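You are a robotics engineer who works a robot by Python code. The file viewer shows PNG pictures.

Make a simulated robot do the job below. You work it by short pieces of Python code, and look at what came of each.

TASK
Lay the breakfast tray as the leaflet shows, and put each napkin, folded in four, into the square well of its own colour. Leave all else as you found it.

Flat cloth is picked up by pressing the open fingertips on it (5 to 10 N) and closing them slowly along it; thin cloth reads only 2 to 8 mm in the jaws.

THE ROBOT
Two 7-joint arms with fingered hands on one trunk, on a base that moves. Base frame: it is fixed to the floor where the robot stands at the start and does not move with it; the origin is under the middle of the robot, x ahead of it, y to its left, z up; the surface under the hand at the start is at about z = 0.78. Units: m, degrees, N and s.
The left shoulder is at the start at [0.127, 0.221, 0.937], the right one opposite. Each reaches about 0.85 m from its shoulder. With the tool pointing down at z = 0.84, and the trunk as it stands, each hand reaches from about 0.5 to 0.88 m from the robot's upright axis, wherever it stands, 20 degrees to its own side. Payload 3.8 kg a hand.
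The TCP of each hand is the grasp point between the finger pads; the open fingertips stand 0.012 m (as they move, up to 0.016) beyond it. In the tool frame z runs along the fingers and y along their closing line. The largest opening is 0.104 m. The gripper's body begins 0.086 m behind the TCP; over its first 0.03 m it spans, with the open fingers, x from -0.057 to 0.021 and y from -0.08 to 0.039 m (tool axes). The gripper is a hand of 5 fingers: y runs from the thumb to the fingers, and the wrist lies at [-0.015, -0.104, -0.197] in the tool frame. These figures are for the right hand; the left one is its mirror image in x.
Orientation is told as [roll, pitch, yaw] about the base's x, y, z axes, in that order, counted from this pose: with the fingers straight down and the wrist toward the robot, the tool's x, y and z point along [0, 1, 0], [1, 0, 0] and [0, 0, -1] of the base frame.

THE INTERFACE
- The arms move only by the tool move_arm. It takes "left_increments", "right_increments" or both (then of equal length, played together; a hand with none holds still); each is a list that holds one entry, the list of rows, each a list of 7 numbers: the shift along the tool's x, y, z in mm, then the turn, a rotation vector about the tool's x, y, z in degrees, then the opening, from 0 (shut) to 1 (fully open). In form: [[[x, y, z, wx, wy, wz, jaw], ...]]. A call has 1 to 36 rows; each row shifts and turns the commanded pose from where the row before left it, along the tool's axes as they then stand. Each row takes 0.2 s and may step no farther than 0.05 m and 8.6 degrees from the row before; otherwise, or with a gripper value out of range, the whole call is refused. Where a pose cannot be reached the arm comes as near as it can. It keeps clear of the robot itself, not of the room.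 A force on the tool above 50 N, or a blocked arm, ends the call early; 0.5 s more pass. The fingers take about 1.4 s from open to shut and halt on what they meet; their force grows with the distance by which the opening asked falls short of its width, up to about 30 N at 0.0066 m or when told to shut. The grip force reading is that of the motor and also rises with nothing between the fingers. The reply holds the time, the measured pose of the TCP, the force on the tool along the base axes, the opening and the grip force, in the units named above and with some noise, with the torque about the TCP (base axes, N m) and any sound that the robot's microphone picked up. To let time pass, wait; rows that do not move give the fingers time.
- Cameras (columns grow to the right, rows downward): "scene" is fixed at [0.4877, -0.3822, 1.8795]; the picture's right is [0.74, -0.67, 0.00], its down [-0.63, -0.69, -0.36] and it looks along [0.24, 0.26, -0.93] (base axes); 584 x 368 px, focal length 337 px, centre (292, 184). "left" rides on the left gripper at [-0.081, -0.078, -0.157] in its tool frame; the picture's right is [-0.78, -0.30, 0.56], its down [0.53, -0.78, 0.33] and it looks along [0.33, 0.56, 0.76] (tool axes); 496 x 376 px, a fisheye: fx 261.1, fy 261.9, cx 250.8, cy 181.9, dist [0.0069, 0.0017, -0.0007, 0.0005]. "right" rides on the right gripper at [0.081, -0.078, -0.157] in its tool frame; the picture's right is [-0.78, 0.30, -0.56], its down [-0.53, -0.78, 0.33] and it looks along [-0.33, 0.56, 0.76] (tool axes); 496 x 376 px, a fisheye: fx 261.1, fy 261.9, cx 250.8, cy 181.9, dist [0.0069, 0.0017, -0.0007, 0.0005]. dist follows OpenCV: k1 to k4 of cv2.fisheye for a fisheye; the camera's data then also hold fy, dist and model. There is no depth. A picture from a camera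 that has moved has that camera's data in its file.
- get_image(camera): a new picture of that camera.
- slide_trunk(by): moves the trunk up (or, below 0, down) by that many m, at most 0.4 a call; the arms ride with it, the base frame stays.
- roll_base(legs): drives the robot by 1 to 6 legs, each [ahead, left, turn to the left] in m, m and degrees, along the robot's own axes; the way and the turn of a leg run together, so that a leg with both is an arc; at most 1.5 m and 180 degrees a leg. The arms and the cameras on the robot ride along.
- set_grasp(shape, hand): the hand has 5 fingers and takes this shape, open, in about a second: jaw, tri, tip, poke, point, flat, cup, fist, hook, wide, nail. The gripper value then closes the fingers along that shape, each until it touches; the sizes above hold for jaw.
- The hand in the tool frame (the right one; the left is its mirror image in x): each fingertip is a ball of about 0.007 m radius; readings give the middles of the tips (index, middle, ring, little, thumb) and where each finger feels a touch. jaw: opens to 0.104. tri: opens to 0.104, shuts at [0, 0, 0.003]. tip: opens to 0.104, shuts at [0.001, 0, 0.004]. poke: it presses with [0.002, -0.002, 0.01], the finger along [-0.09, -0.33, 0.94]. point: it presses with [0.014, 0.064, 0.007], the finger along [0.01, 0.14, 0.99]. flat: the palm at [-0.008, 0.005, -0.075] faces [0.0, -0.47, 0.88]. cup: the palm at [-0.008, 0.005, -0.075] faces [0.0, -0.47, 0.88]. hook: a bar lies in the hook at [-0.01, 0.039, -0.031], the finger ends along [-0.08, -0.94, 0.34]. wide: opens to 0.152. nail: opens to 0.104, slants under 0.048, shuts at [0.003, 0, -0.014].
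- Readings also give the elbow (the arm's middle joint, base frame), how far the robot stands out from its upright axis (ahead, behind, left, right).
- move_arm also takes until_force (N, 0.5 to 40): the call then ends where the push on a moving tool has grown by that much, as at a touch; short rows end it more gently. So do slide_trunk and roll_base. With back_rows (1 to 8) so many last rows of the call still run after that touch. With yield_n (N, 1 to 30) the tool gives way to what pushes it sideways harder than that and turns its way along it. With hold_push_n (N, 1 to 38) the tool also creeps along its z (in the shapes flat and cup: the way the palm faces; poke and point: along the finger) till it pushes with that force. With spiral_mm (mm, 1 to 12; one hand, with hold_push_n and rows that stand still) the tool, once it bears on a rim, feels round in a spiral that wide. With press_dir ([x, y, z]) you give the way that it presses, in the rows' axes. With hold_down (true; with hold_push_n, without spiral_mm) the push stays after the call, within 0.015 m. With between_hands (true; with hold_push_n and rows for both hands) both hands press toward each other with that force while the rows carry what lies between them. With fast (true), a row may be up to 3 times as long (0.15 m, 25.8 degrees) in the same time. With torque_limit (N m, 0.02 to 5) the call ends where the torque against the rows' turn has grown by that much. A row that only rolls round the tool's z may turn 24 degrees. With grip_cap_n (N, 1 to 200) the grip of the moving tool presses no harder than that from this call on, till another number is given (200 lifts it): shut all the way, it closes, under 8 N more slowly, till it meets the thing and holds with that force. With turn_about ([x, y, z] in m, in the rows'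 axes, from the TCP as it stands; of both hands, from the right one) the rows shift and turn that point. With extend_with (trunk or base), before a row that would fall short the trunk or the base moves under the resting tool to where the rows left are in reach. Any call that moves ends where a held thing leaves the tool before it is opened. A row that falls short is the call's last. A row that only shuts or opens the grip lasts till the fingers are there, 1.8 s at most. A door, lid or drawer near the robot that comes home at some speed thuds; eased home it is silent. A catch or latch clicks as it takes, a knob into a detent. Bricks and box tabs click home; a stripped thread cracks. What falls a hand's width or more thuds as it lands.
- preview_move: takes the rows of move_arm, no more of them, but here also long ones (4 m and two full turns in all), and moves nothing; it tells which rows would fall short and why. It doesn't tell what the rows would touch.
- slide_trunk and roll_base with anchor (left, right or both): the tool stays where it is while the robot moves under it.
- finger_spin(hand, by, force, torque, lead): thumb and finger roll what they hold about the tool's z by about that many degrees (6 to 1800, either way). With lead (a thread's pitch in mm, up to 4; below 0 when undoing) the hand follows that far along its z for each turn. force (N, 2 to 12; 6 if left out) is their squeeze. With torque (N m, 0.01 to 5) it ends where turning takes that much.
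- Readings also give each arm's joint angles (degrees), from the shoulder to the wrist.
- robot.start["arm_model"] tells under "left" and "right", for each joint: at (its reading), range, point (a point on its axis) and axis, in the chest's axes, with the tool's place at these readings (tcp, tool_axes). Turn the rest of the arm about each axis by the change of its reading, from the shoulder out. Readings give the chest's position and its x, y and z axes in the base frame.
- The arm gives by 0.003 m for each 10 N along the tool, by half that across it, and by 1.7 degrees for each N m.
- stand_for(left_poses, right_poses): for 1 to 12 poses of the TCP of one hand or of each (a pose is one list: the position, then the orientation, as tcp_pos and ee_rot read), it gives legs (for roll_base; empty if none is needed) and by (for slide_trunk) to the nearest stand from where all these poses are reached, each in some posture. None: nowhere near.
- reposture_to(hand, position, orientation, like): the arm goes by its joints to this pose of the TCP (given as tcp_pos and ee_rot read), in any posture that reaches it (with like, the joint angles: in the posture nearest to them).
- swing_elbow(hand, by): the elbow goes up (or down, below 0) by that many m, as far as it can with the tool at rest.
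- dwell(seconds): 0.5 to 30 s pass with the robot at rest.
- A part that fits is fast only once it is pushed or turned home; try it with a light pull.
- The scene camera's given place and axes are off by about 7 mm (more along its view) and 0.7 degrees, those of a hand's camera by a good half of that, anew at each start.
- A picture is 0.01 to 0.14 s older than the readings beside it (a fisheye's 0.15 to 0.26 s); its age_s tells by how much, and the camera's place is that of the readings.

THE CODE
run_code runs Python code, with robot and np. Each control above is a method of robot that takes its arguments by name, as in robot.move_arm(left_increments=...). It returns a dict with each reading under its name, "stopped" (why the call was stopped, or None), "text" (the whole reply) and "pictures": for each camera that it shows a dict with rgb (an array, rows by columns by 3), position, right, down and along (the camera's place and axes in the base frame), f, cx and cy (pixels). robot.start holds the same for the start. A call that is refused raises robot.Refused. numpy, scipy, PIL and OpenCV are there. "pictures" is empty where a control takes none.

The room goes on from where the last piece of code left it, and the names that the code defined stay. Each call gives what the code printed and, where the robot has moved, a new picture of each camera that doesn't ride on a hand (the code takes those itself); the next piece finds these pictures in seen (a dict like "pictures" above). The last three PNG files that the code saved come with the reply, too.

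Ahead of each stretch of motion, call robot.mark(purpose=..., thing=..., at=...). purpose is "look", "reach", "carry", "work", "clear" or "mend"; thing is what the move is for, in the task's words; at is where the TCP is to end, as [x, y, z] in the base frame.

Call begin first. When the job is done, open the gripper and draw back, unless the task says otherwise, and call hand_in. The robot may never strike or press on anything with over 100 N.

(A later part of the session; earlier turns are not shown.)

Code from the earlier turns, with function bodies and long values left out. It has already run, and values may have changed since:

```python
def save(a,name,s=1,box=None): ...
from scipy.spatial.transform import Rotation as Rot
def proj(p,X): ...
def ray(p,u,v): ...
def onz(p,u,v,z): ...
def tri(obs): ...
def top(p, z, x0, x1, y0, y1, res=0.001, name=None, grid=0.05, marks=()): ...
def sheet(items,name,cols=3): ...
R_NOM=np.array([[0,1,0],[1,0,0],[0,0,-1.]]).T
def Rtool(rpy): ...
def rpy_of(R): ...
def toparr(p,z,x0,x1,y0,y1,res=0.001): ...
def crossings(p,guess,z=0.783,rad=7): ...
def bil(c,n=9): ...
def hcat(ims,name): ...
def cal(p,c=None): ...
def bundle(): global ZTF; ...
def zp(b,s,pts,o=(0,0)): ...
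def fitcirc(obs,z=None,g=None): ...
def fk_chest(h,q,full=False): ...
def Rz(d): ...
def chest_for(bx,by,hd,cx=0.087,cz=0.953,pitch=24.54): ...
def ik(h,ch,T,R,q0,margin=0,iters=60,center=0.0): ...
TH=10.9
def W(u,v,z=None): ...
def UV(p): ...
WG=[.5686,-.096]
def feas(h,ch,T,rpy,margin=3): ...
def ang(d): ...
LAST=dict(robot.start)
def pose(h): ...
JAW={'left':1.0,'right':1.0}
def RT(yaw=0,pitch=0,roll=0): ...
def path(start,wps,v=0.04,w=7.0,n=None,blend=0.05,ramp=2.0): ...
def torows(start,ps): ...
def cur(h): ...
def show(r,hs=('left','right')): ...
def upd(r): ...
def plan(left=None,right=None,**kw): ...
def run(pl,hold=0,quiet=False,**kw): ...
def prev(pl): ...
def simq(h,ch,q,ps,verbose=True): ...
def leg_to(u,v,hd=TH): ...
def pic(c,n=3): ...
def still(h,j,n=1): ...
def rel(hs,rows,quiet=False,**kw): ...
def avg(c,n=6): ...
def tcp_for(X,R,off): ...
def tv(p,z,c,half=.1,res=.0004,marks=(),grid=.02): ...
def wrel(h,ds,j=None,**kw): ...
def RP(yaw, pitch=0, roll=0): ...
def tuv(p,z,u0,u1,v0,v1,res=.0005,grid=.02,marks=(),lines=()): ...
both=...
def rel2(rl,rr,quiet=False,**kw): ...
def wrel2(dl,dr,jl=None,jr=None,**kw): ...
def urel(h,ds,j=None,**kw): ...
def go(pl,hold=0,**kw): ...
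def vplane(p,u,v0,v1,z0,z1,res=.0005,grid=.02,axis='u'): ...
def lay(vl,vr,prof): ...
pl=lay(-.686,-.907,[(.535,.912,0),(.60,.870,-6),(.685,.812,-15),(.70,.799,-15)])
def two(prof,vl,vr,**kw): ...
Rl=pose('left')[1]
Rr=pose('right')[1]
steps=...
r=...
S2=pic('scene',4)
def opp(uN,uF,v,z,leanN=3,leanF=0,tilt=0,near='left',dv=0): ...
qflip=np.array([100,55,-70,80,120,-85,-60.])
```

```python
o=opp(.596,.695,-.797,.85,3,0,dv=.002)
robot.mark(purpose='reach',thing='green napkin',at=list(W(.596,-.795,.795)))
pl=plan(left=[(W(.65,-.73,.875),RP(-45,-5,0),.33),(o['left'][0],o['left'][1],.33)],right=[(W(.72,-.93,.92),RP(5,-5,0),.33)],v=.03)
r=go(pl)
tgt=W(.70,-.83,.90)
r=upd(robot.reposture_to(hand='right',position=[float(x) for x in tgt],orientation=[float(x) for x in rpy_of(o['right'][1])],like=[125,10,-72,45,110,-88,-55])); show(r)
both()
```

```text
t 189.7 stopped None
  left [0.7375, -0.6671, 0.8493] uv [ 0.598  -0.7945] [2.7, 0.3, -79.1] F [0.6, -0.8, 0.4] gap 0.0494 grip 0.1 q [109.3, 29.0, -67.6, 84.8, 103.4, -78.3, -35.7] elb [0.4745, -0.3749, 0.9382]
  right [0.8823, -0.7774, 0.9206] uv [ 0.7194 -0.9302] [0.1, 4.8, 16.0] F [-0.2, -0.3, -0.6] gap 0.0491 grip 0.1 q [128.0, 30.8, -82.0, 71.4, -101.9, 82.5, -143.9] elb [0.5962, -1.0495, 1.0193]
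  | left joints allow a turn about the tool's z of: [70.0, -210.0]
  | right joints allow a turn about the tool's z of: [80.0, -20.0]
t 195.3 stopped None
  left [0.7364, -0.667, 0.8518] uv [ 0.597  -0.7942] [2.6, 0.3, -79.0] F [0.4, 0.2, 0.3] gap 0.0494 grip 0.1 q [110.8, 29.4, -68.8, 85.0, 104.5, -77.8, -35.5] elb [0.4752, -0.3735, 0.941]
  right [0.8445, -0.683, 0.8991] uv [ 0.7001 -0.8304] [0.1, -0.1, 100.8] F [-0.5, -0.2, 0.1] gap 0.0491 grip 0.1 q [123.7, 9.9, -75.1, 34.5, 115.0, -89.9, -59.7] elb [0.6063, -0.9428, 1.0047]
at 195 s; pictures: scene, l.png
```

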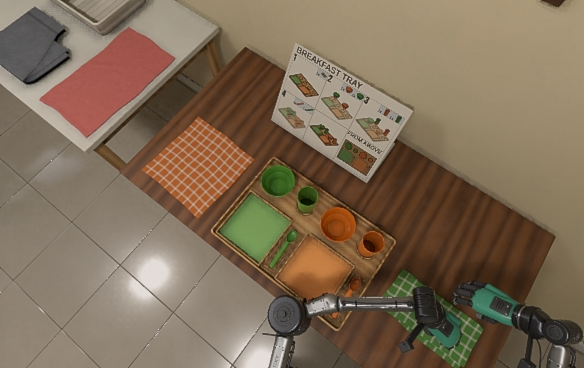

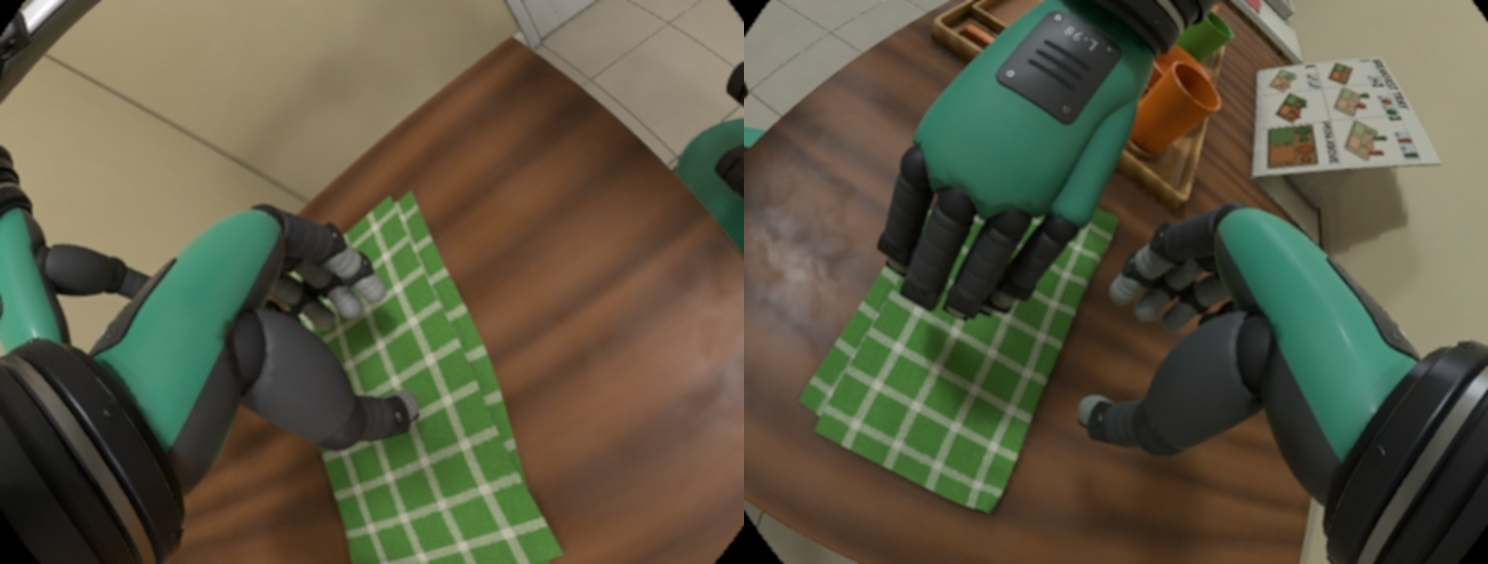

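```python
def opp(uN,uF,v,z,leanN=3,leanF=0,tilt=0,near='left',dv=0,pit=0,dz=0):
    o={}
    for h,yaw in(('left',-90),('right',90)):
        n=h==near; ln=leanN if n else leanF
        R=Rz(TH)@Rot.from_euler('x',-tilt,degrees=True).as_matrix()@Rot.from_euler('y',-ln,degrees=True).as_matrix()@Rz(yaw)@Rot.from_euler('y',-pit,degrees=True).as_matrix()@R_NOM
        o[h]=(W(uN if n else uF,v+(dv if n else 0),z+(dz if n else 0)),R)
    return o
def oplan(os_,js,**kw): return plan(**{h:[(*o[h],j) for o,j in zip(os_,js)] for h in('left','right')},**kw)
pl=oplan([opp(.594,.694,-.797,.83,2,0,dv=.002,pit=.8),opp(.594,.693,-.797,.799,2,0,dv=.002,pit=.8)],[.33,.33],v=.018,blend=.02)
r=go(pl,hold=1)
both()
hcat([tuv(p,.783,.52,.78,-.97,-.63,res=.00045,marks=[UV(pose('left')[0]),UV(pose('right')[0])]) for p in(LP,RP_)],'a.png')
```

```text
t 197.4 stopped None
  left [0.734, -0.67, 0.7981] uv [ 0.5941 -0.7967] [2.3, -0.6, -79.1] F [1.0, -0.2, 0.3] gap 0.0494 grip 0.0 q [104.5, 31.0, -70.0, 87.7, 101.8, -72.9, -37.2] elb [0.4679, -0.369, 0.9173]
  right [0.8309, -0.6514, 0.7992] uv [ 0.6927 -0.7968] [0.2, -0.6, 100.8] F [-0.2, 0.7, 0.4] gap 0.0491 grip 0.1 q [112.7, 13.3, -76.7, 47.5, 111.7, -77.9, -57.1] elb [0.6111, -0.9588, 0.9497]
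  | left joints allow a turn about the tool's z of: [80.0, -190.0]
  | right joints allow a turn about the tool's z of: [100.0, -10.0]
at 197 s; pictures: scene, l.png, a.png
```

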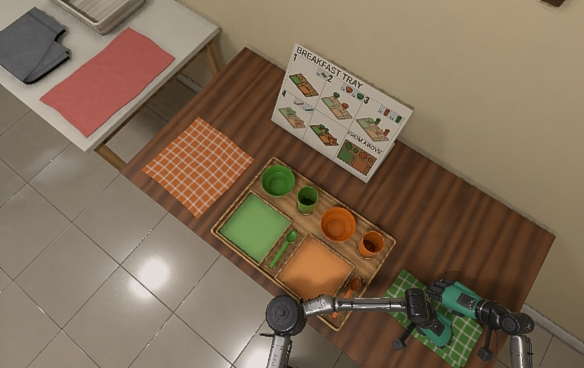

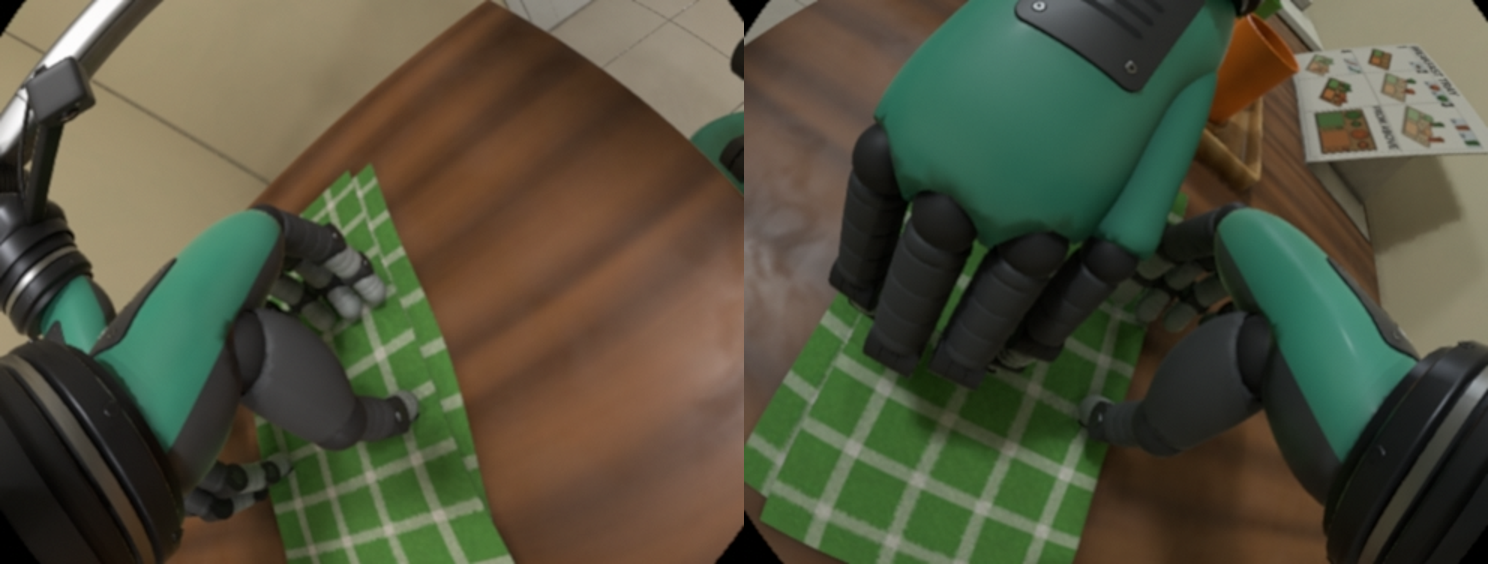

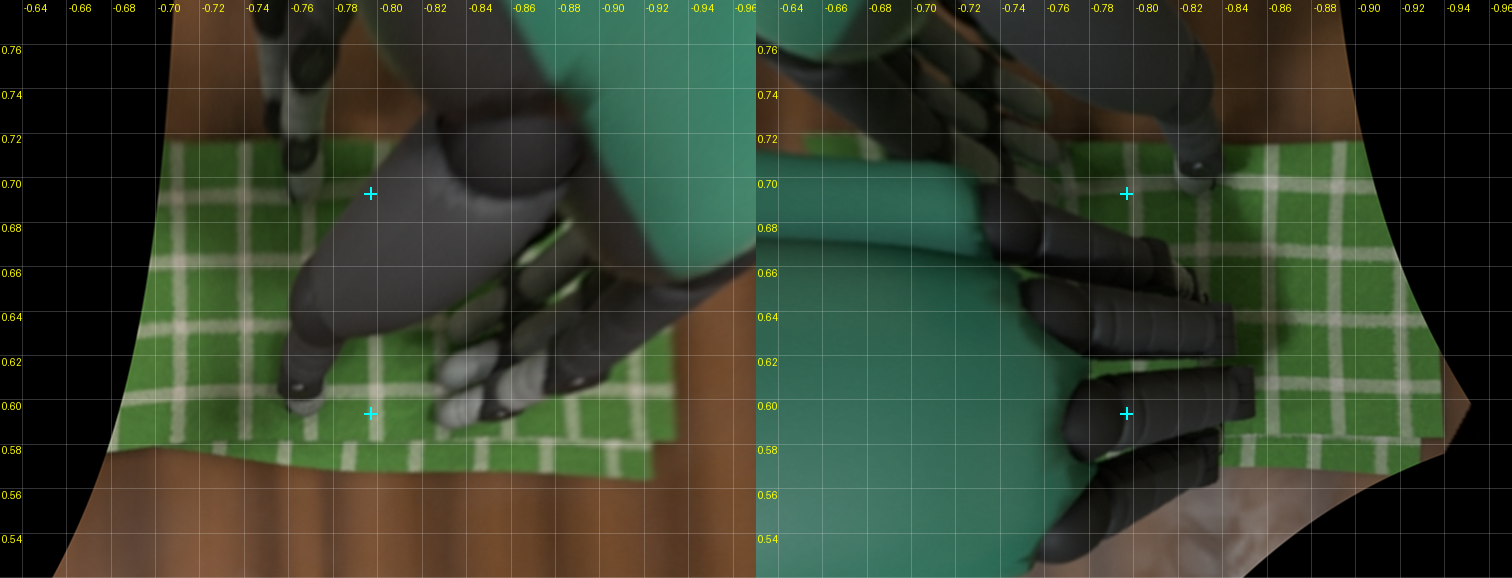

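```python
robot.mark(purpose='work',thing='green napkin',at=list(W(.594,-.796,.794)))
def pinch(push=8,cap=12,step=.03,full=.152):
    r=rel2([[0,0,1.5,0,0,0,JAW['left']]]*2+[[0]*6+[JAW['left']]]*2,[[0,0,1.5,0,0,0,JAW['right']]]*2+[[0]*6+[JAW['right']]]*2,hold_push_n=push,grip_cap_n=cap)
    for k in range(4):
        g=[min(LAST[h+'_finger_gap']/full,.33) for h in('left','right')]
        n=max(2,int(np.ceil(max(g)/step)))
        pre=2 if (r['stopped'] and k<3) else 0
        rows=[[[0]*6+[x]]*pre+[[0]*6+[j] for j in list(np.linspace(x,0,n+1)[1:])+[0]] for x in g]
        r=rel2(*rows,hold_push_n=push,grip_cap_n=cap)
        print(r['left_fingertips'],r['right_fingertips'])
        if not r['stopped']: break
    return r
r=pinch()
both()
hcat([tuv(p,.783,.52,.78,-.97,-.63,res=.00045,marks=[UV(pose('left')[0]),UV(pose('right')[0])]) for p in(LP,RP_)],'a.png')
```

```text
t 198.4 stopped None
  left [0.7346, -0.6709, 0.7924] uv [ 0.5945 -0.7977] [2.5, -0.6, -79.0] F [1.0, 0.6, 9.7] gap 0.05 grip 0.0 q [103.7, 31.0, -70.1, 87.7, 101.2, -72.3, -37.6] elb [0.4699, -0.3708, 0.9163]
  right [0.8314, -0.6522, 0.7926] uv [ 0.6931 -0.7976] [-0.1, -0.6, 100.8] F [0.0, -0.9, 7.0] gap 0.05 grip 0.1 q [111.9, 13.4, -76.7, 47.8, 111.2, -77.2, -57.4] elb [0.6139, -0.9587, 0.9457]
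  | left_touch: [-, -, -, -, [-0.0031, -0.037, 0.0116]]
  | left joints allow a turn about the tool's z of: [90.0, -190.0]
  | right joints allow a turn about the tool's z of: [100.0, -10.0]
t 203.3 stopped None
  left [0.7343, -0.6713, 0.7921] uv [ 0.5941 -0.798 ] [2.3, -1.4, -78.9] F [1.3, -1.1, 8.6] gap 0.0127 grip 12.3 q [103.3, 31.1, -69.7, 87.6, 101.4, -72.1, -38.0] elb [0.467, -0.3671, 0.9074]
  right [0.828, -0.6489, 0.7914] uv [ 0.6904 -0.7938] [-0.1, -1.0, 100.8] F [1.3, 1.7, 7.8] gap 0.0138 grip 12.1 q [111.5, 13.5, -76.4, 48.1, 111.2, -76.9, -57.4] elb [0.6126, -0.9616, 0.9453]
  | left joints allow a turn about the tool's z of: [90.0, -200.0]
  | right joints allow a turn about the tool's z of: [100.0, -10.0]
[[-0.0063, 0.011, 0.0023], [0.0115, 0.0111, 0.0016], [0.0285, 0.0102, 0.0003], [0.0428, 0.0109, -0.0113], [-0.0015, -0.004, 0.0004]] [[0.0058, 0.0097, 0.0021], [-0.0113, 0.0108, 0.0018], [-0.0271, 0.0098, -0.0001], [-0.0429, 0.0111, -0.0122], [0.0008, -0.0038, -0.0013]]
at 203 s; pictures: scene, l.png, a.png
```

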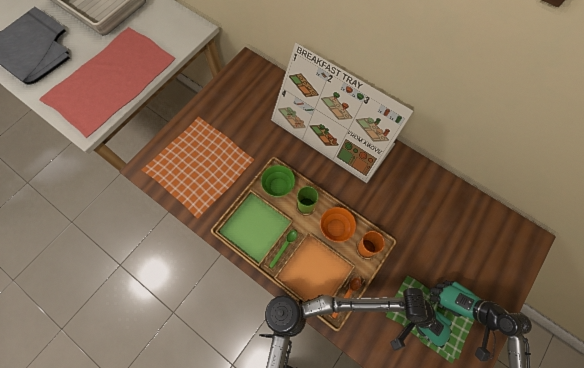

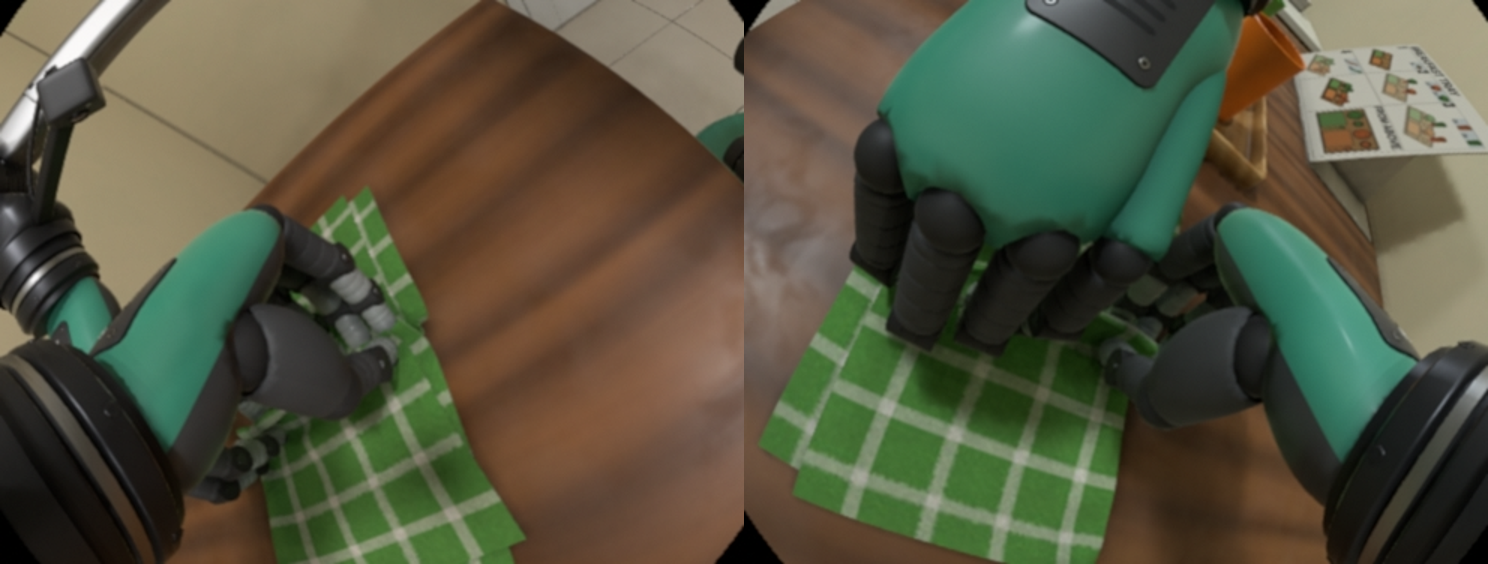

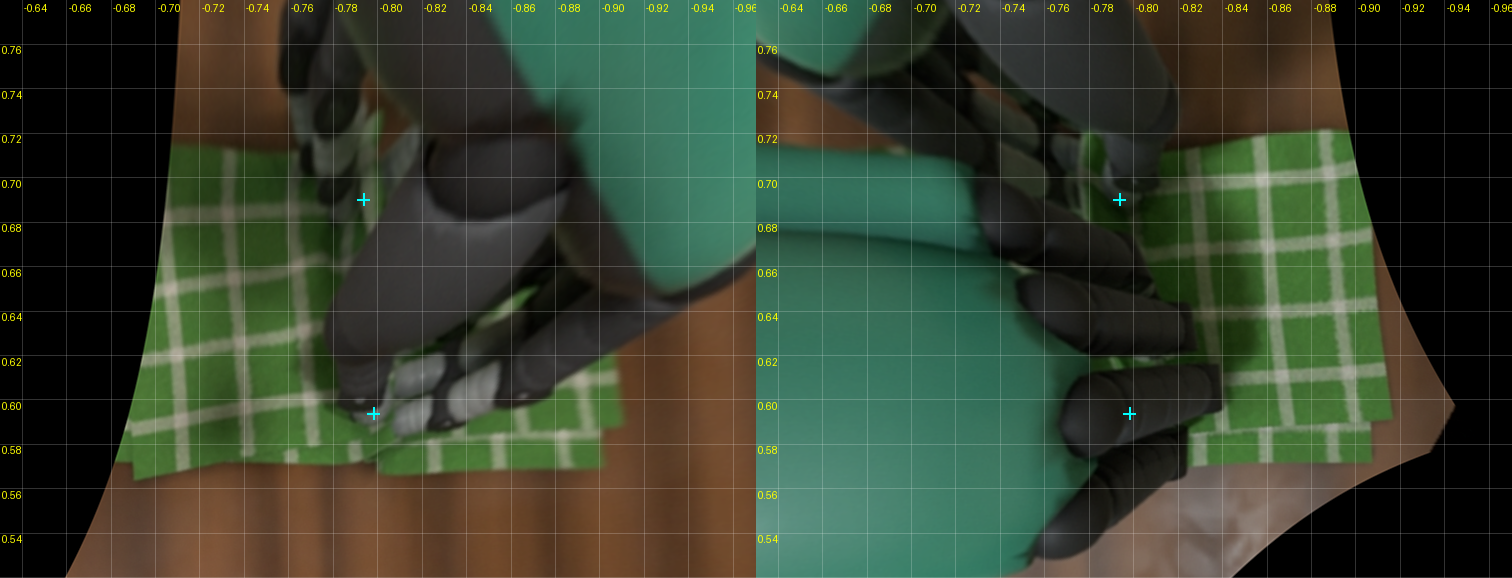

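```python
d=[[0,0,4],[0,0,7],[-2,0,10],[-3,0,11],[-3,0,11],[-2,0,8]]
r=wrel2(d,d)
print(r['left_fingertips'],r['right_fingertips'])
both()
save(LP['rgb'],'a.png',5,(160,100,400,376))
```

```text
t 205.0 stopped None
  left [0.7274, -0.6714, 0.8377] uv [ 0.5873 -0.7968] [2.2, -1.1, -78.9] F [-0.7, -0.1, -0.6] gap 0.0119 grip 12.2 q [107.0, 30.7, -66.9, 88.3, 103.1, -76.6, -34.5] elb [0.4699, -0.3699, 0.9289]
  right [0.8199, -0.653, 0.8358] uv [ 0.6816 -0.7963] [0.1, -0.6, 100.9] F [-0.7, -0.3, 0.1] gap 0.0097 grip 11.9 q [115.0, 14.7, -74.2, 50.9, 110.9, -80.6, -53.2] elb [0.6138, -0.9674, 0.964]
  | left joints allow a turn about the tool's z of: [80.0, -200.0]
  | right joints allow a turn about the tool's z of: [100.0, -20.0]
[[-0.0063, 0.011, 0.0023], [0.0115, 0.0111, 0.0016], [0.0282, 0.0092, -0.0009], [0.0424, 0.0105, -0.0121], [-0.0015, -0.004, 0.0004]] [[0.006, 0.01, 0.0032], [-0.0111, 0.0102, 0.0022], [-0.0285, 0.0078, 0.0002], [-0.0436, 0.01, -0.0123], [0.0013, -0.0032, 0.0006]]
at 205 s; pictures: scene, l.png, a.png
```

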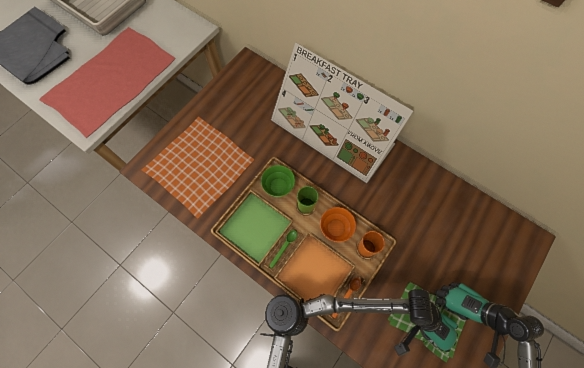

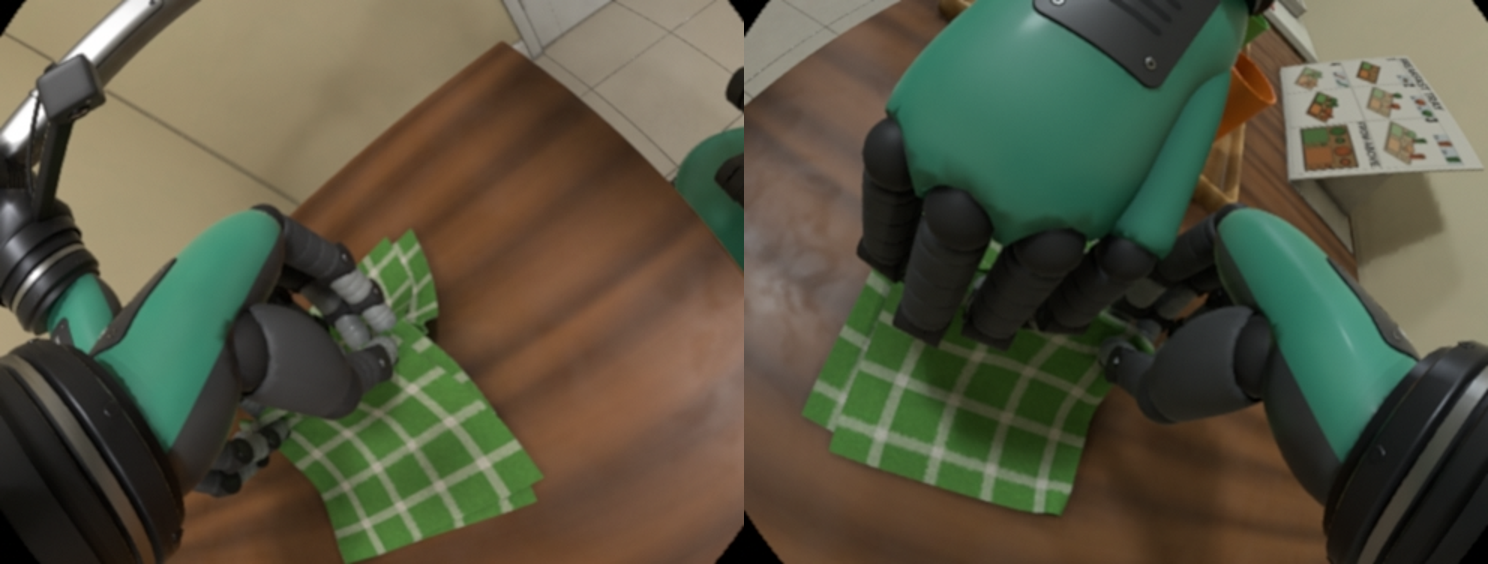

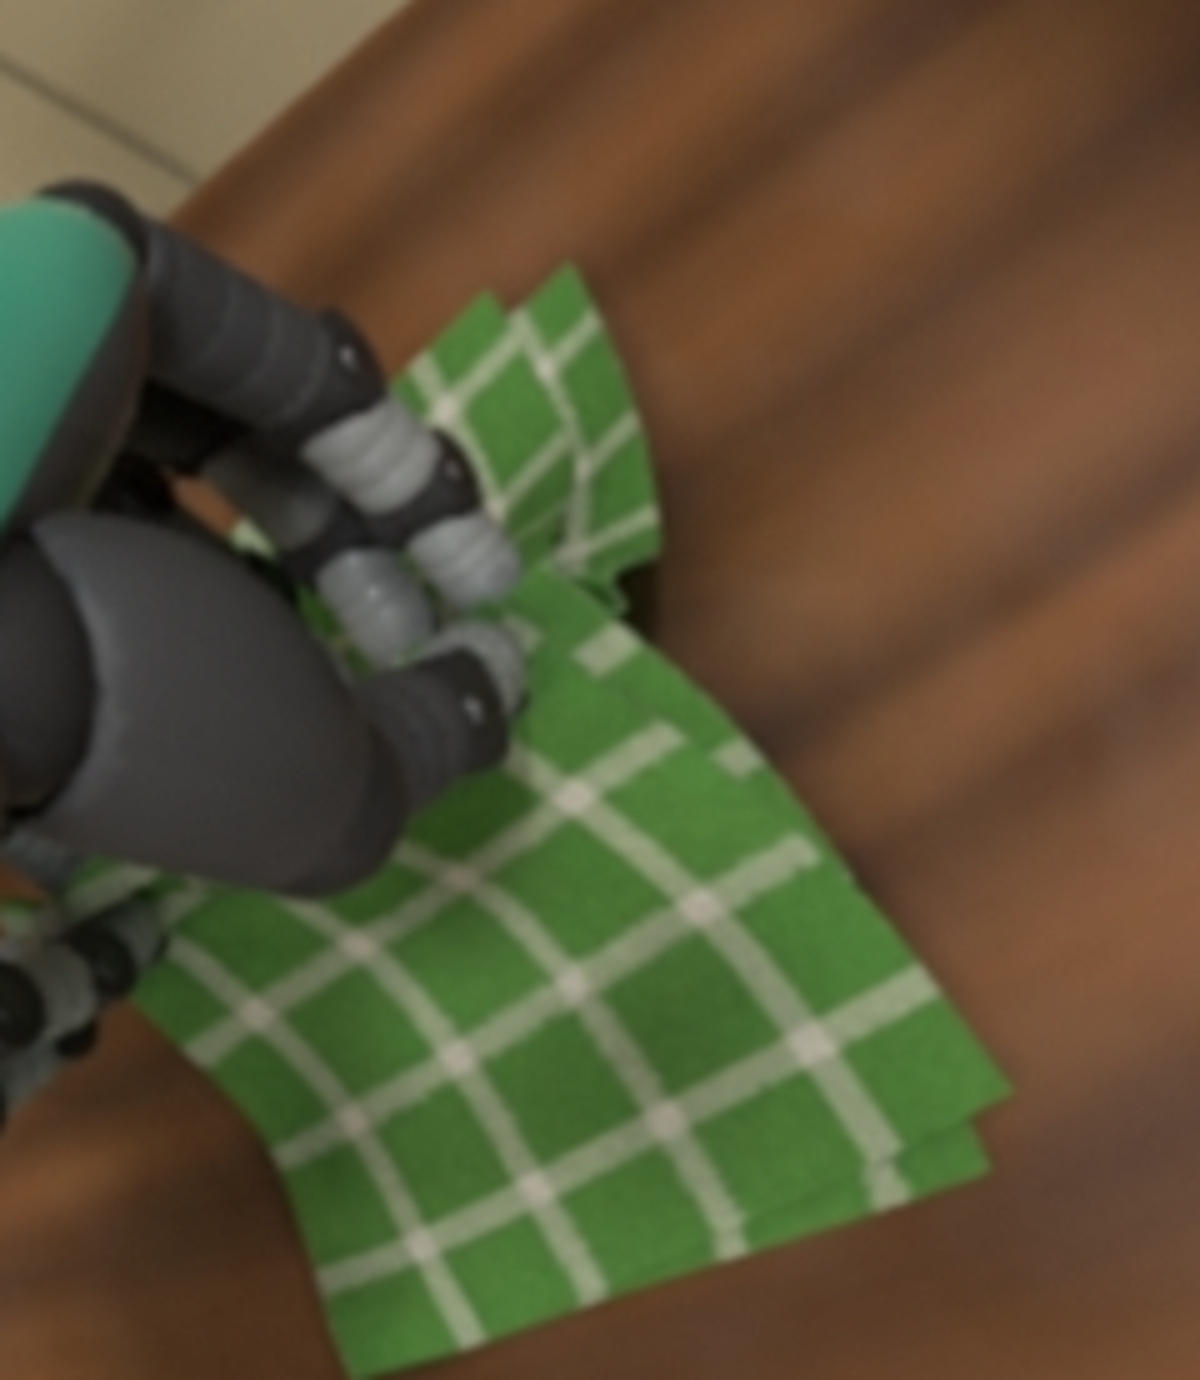

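```python
robot.mark(purpose='carry',thing='green napkin',at=list(W(.492,-.26,.805)))
pl=oplan([opp(.565,.661,-.797,.91,5,3,pit=.8),opp(.492,.588,-.797,.96,9,7,pit=.8)],[0,0],v=.018,blend=.04)
r=go(pl,hold=2)
print(r['left_fingertips'],r['right_fingertips'])
both()
save(LP['rgb'],'a.png',5,(160,100,400,376))
```

```text
t 208.4 stopped None
  left [0.6311, -0.6915, 0.9594] uv [ 0.489  -0.7984] [8.9, -0.6, -79.4] F [0.5, -0.5, -0.6] gap 0.0118 grip 11.6 q [118.4, 35.7, -60.3, 106.4, 106.8, -81.3, -17.6] elb [0.4488, -0.3502, 0.9845]
  right [0.7296, -0.6711, 0.9589] uv [ 0.5895 -0.797 ] [-6.8, -0.8, 101.0] F [-0.8, -0.4, 0.7] gap 0.0097 grip 12.2 q [124.5, 28.5, -70.8, 81.4, 112.2, -80.1, -33.7] elb [0.6017, -1.0376, 1.0105]
  | left joints allow a turn about the tool's z of: [90.0, -200.0]
  | right joints allow a turn about the tool's z of: [90.0, -60.0]
[[-0.0063, 0.011, 0.0023], [0.0115, 0.0111, 0.0016], [0.0282, 0.0092, -0.0009], [0.0424, 0.0105, -0.0121], [-0.0015, -0.004, 0.0004]] [[0.006, 0.01, 0.0032], [-0.0111, 0.0102, 0.0022], [-0.0285, 0.0078, 0.0002], [-0.0436, 0.01, -0.0123], [0.0013, -0.0032, 0.0006]]
at 210 s; pictures: scene, l.png, a.png
```

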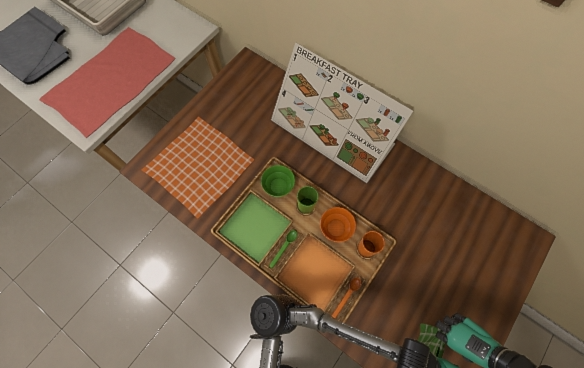

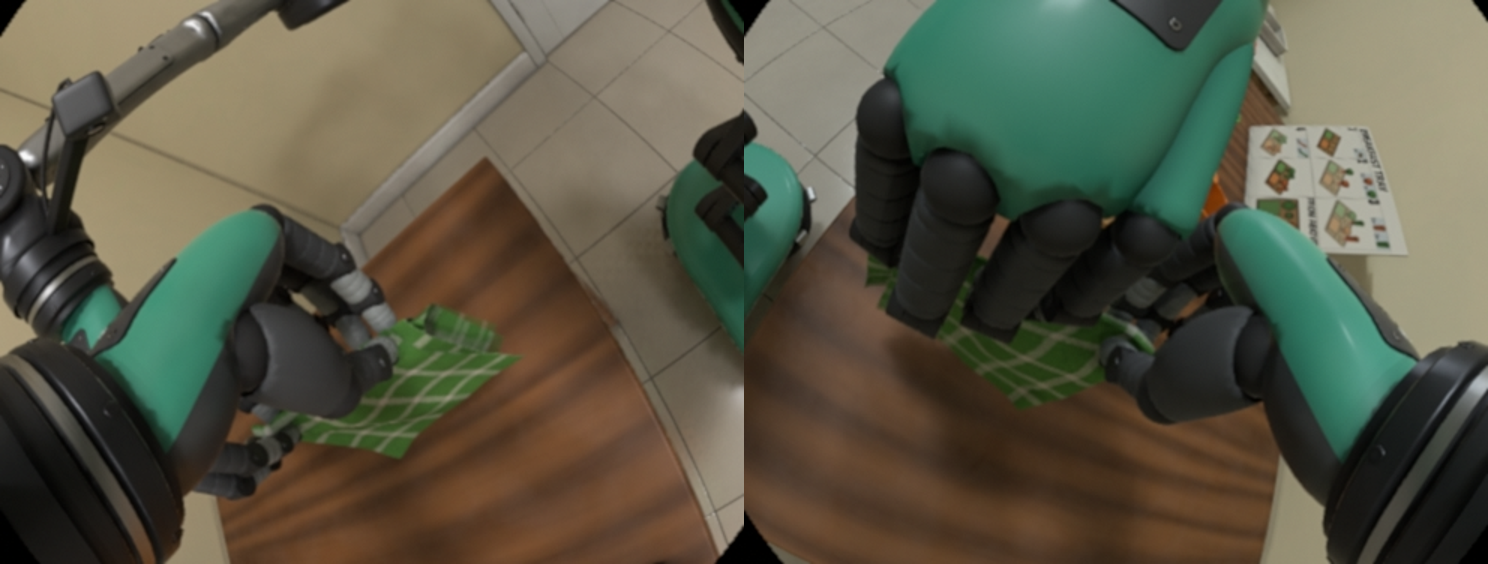

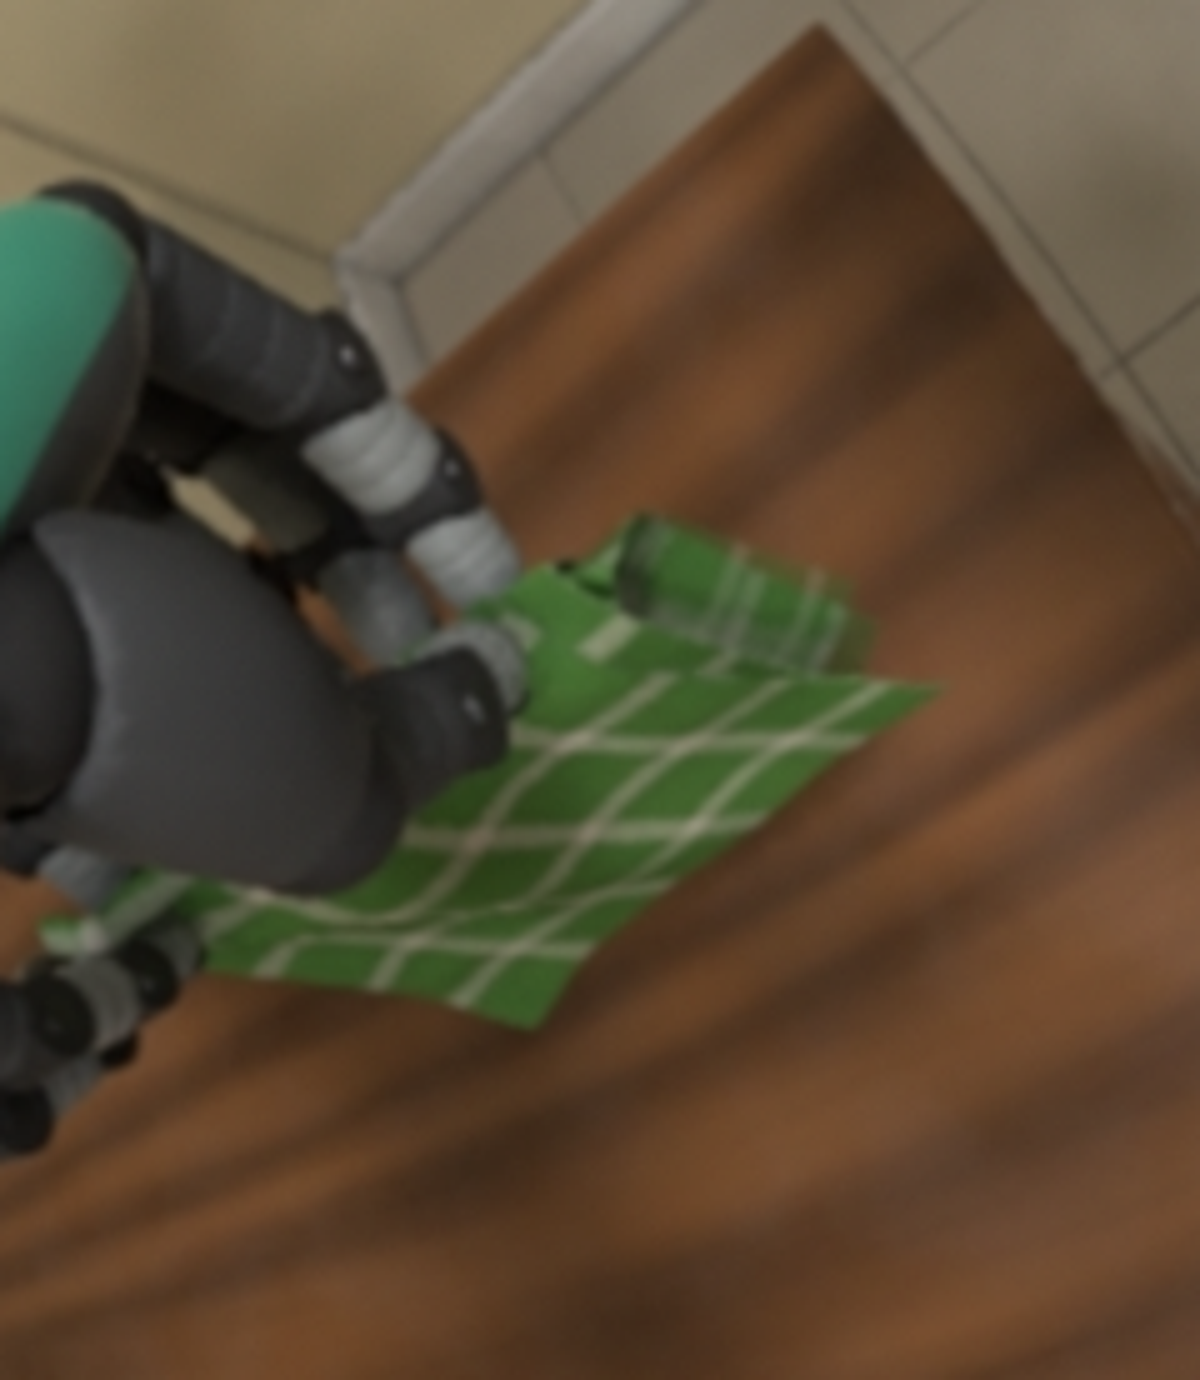

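```python
bx=UV(LAST['robot x, y, heading']); print(bx)
r=upd(robot.roll_base(legs=[leg_to(bx[0],-.072,LAST['robot x, y, heading'][2])])); show(r); print(UV(r['robot x, y, heading']),r['robot x, y, heading'])
both()
S3=pic('scene',3); save(S3['rgb'],'b.png',6,(180,140,330,300))
tuv(LP,.803,.42,.68,-.33,.0,res=.0004,marks=[UV(WG)]).save('a.png')
```

```text
[ 0.00969027 -0.79792803]
t 213.8 stopped None
  left [0.5031, 0.0071, 0.9597] uv [ 0.4954 -0.0882] [9.1, -0.5, -80.2] F [0.2, -0.3, -0.2] gap 0.0116 grip 12.3 q [118.4, 35.7, -60.2, 106.4, 106.9, -81.4, -17.6] elb [0.3242, 0.3525, 0.9871]
  right [0.5995, 0.0259, 0.9585] uv [ 0.5936 -0.0879] [-7.0, -0.6, 100.2] F [-0.2, -0.1, 0.1] gap 0.0097 grip 12.5 q [124.6, 28.5, -70.9, 81.5, 111.9, -80.1, -33.7] elb [0.4654, -0.3435, 1.0092]
[ 0.01480818 -0.07963691] [0.0296, -0.0754, 10.5]
at 216 s; pictures: scene, l.png, b.png, a.png
```

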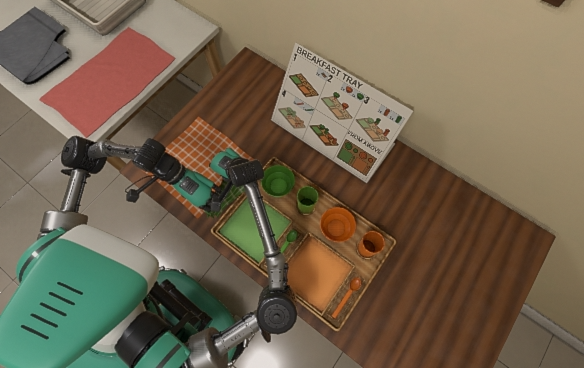

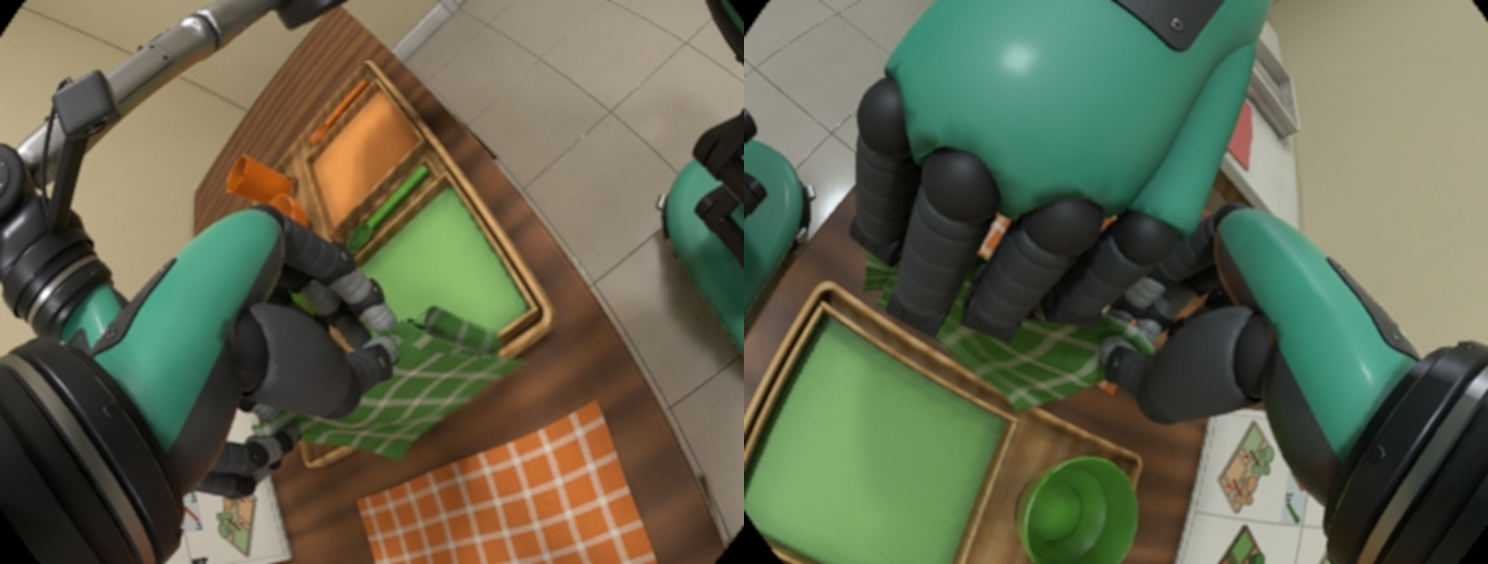

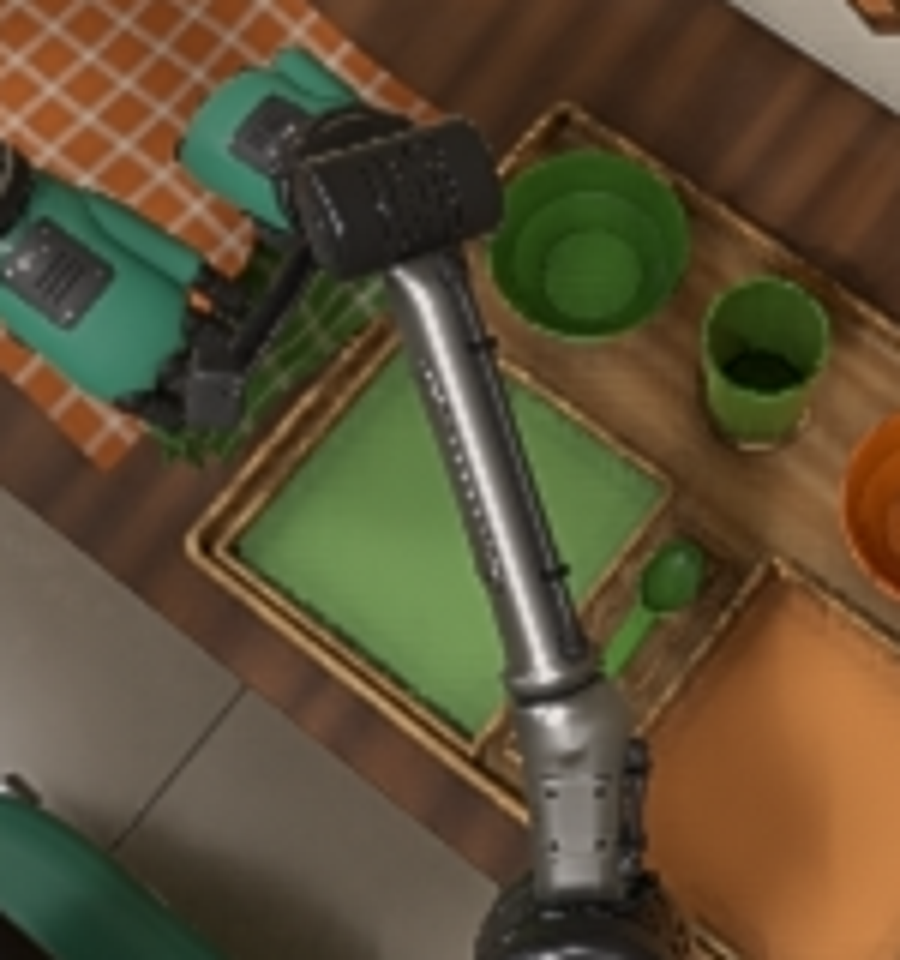

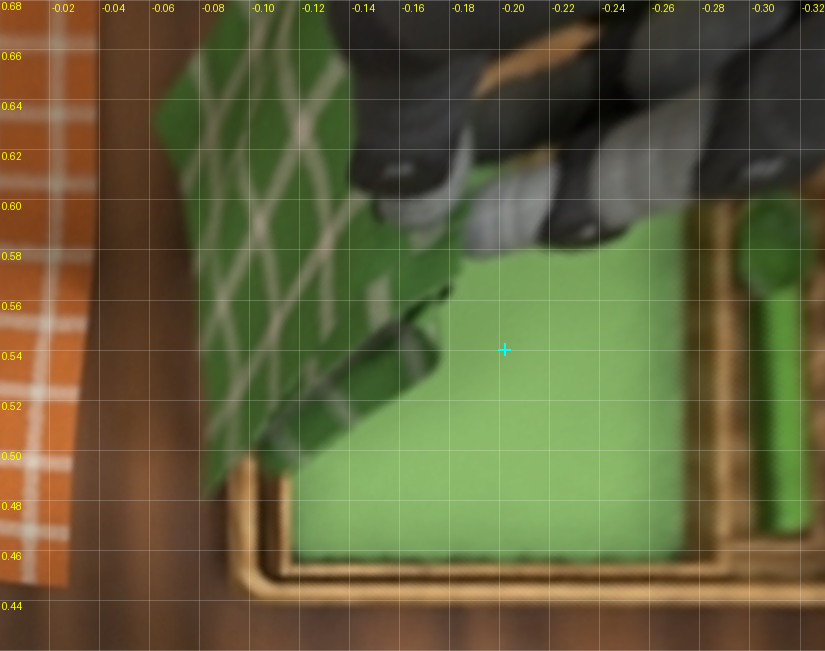

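```python
prof=[(-.092,.925,0),(-.16,.875,-3),(-.232,.825,-6),(-.246,.813,-6)]
pl=oplan([opp(.494,.5905,v,z,9,7,tilt=t,pit=.8) for v,z,t in prof],[0]*4,v=.012,blend=.015)
r=go(pl,hold=1)
both()
hcat([tuv(p,.792,.43,.66,-.32,-.08,res=.0003,marks=[UV(WG),UV(pose('left')[0]),UV(pose('right')[0])]) for p in(LP,RP_)],'a.png')
```

```text
t 220.9 stopped None
  left [0.531, -0.1484, 0.8127] uv [ 0.4934 -0.2461] [8.8, 5.3, -79.3] F [0.3, -0.1, -0.9] gap 0.0116 grip 12.4 q [113.5, 10.3, -78.5, 96.1, 85.8, -69.0, -6.7] elb [0.3915, 0.2374, 0.9531]
  right [0.6268, -0.1299, 0.8131] uv [ 0.5909 -0.2461] [-7.1, -6.9, 101.2] F [0.4, 0.5, -0.1] gap 0.0097 grip 12.4 q [103.5, 58.1, -69.2, 96.4, 117.8, -71.4, -57.5] elb [0.4019, -0.4718, 0.9259]
  | left joints allow a turn about the tool's z of: [90.0, -140.0]
  | right joints allow a turn about the tool's z of: [90.0, -130.0]
at 221 s; pictures: scene, l.png, a.png
```

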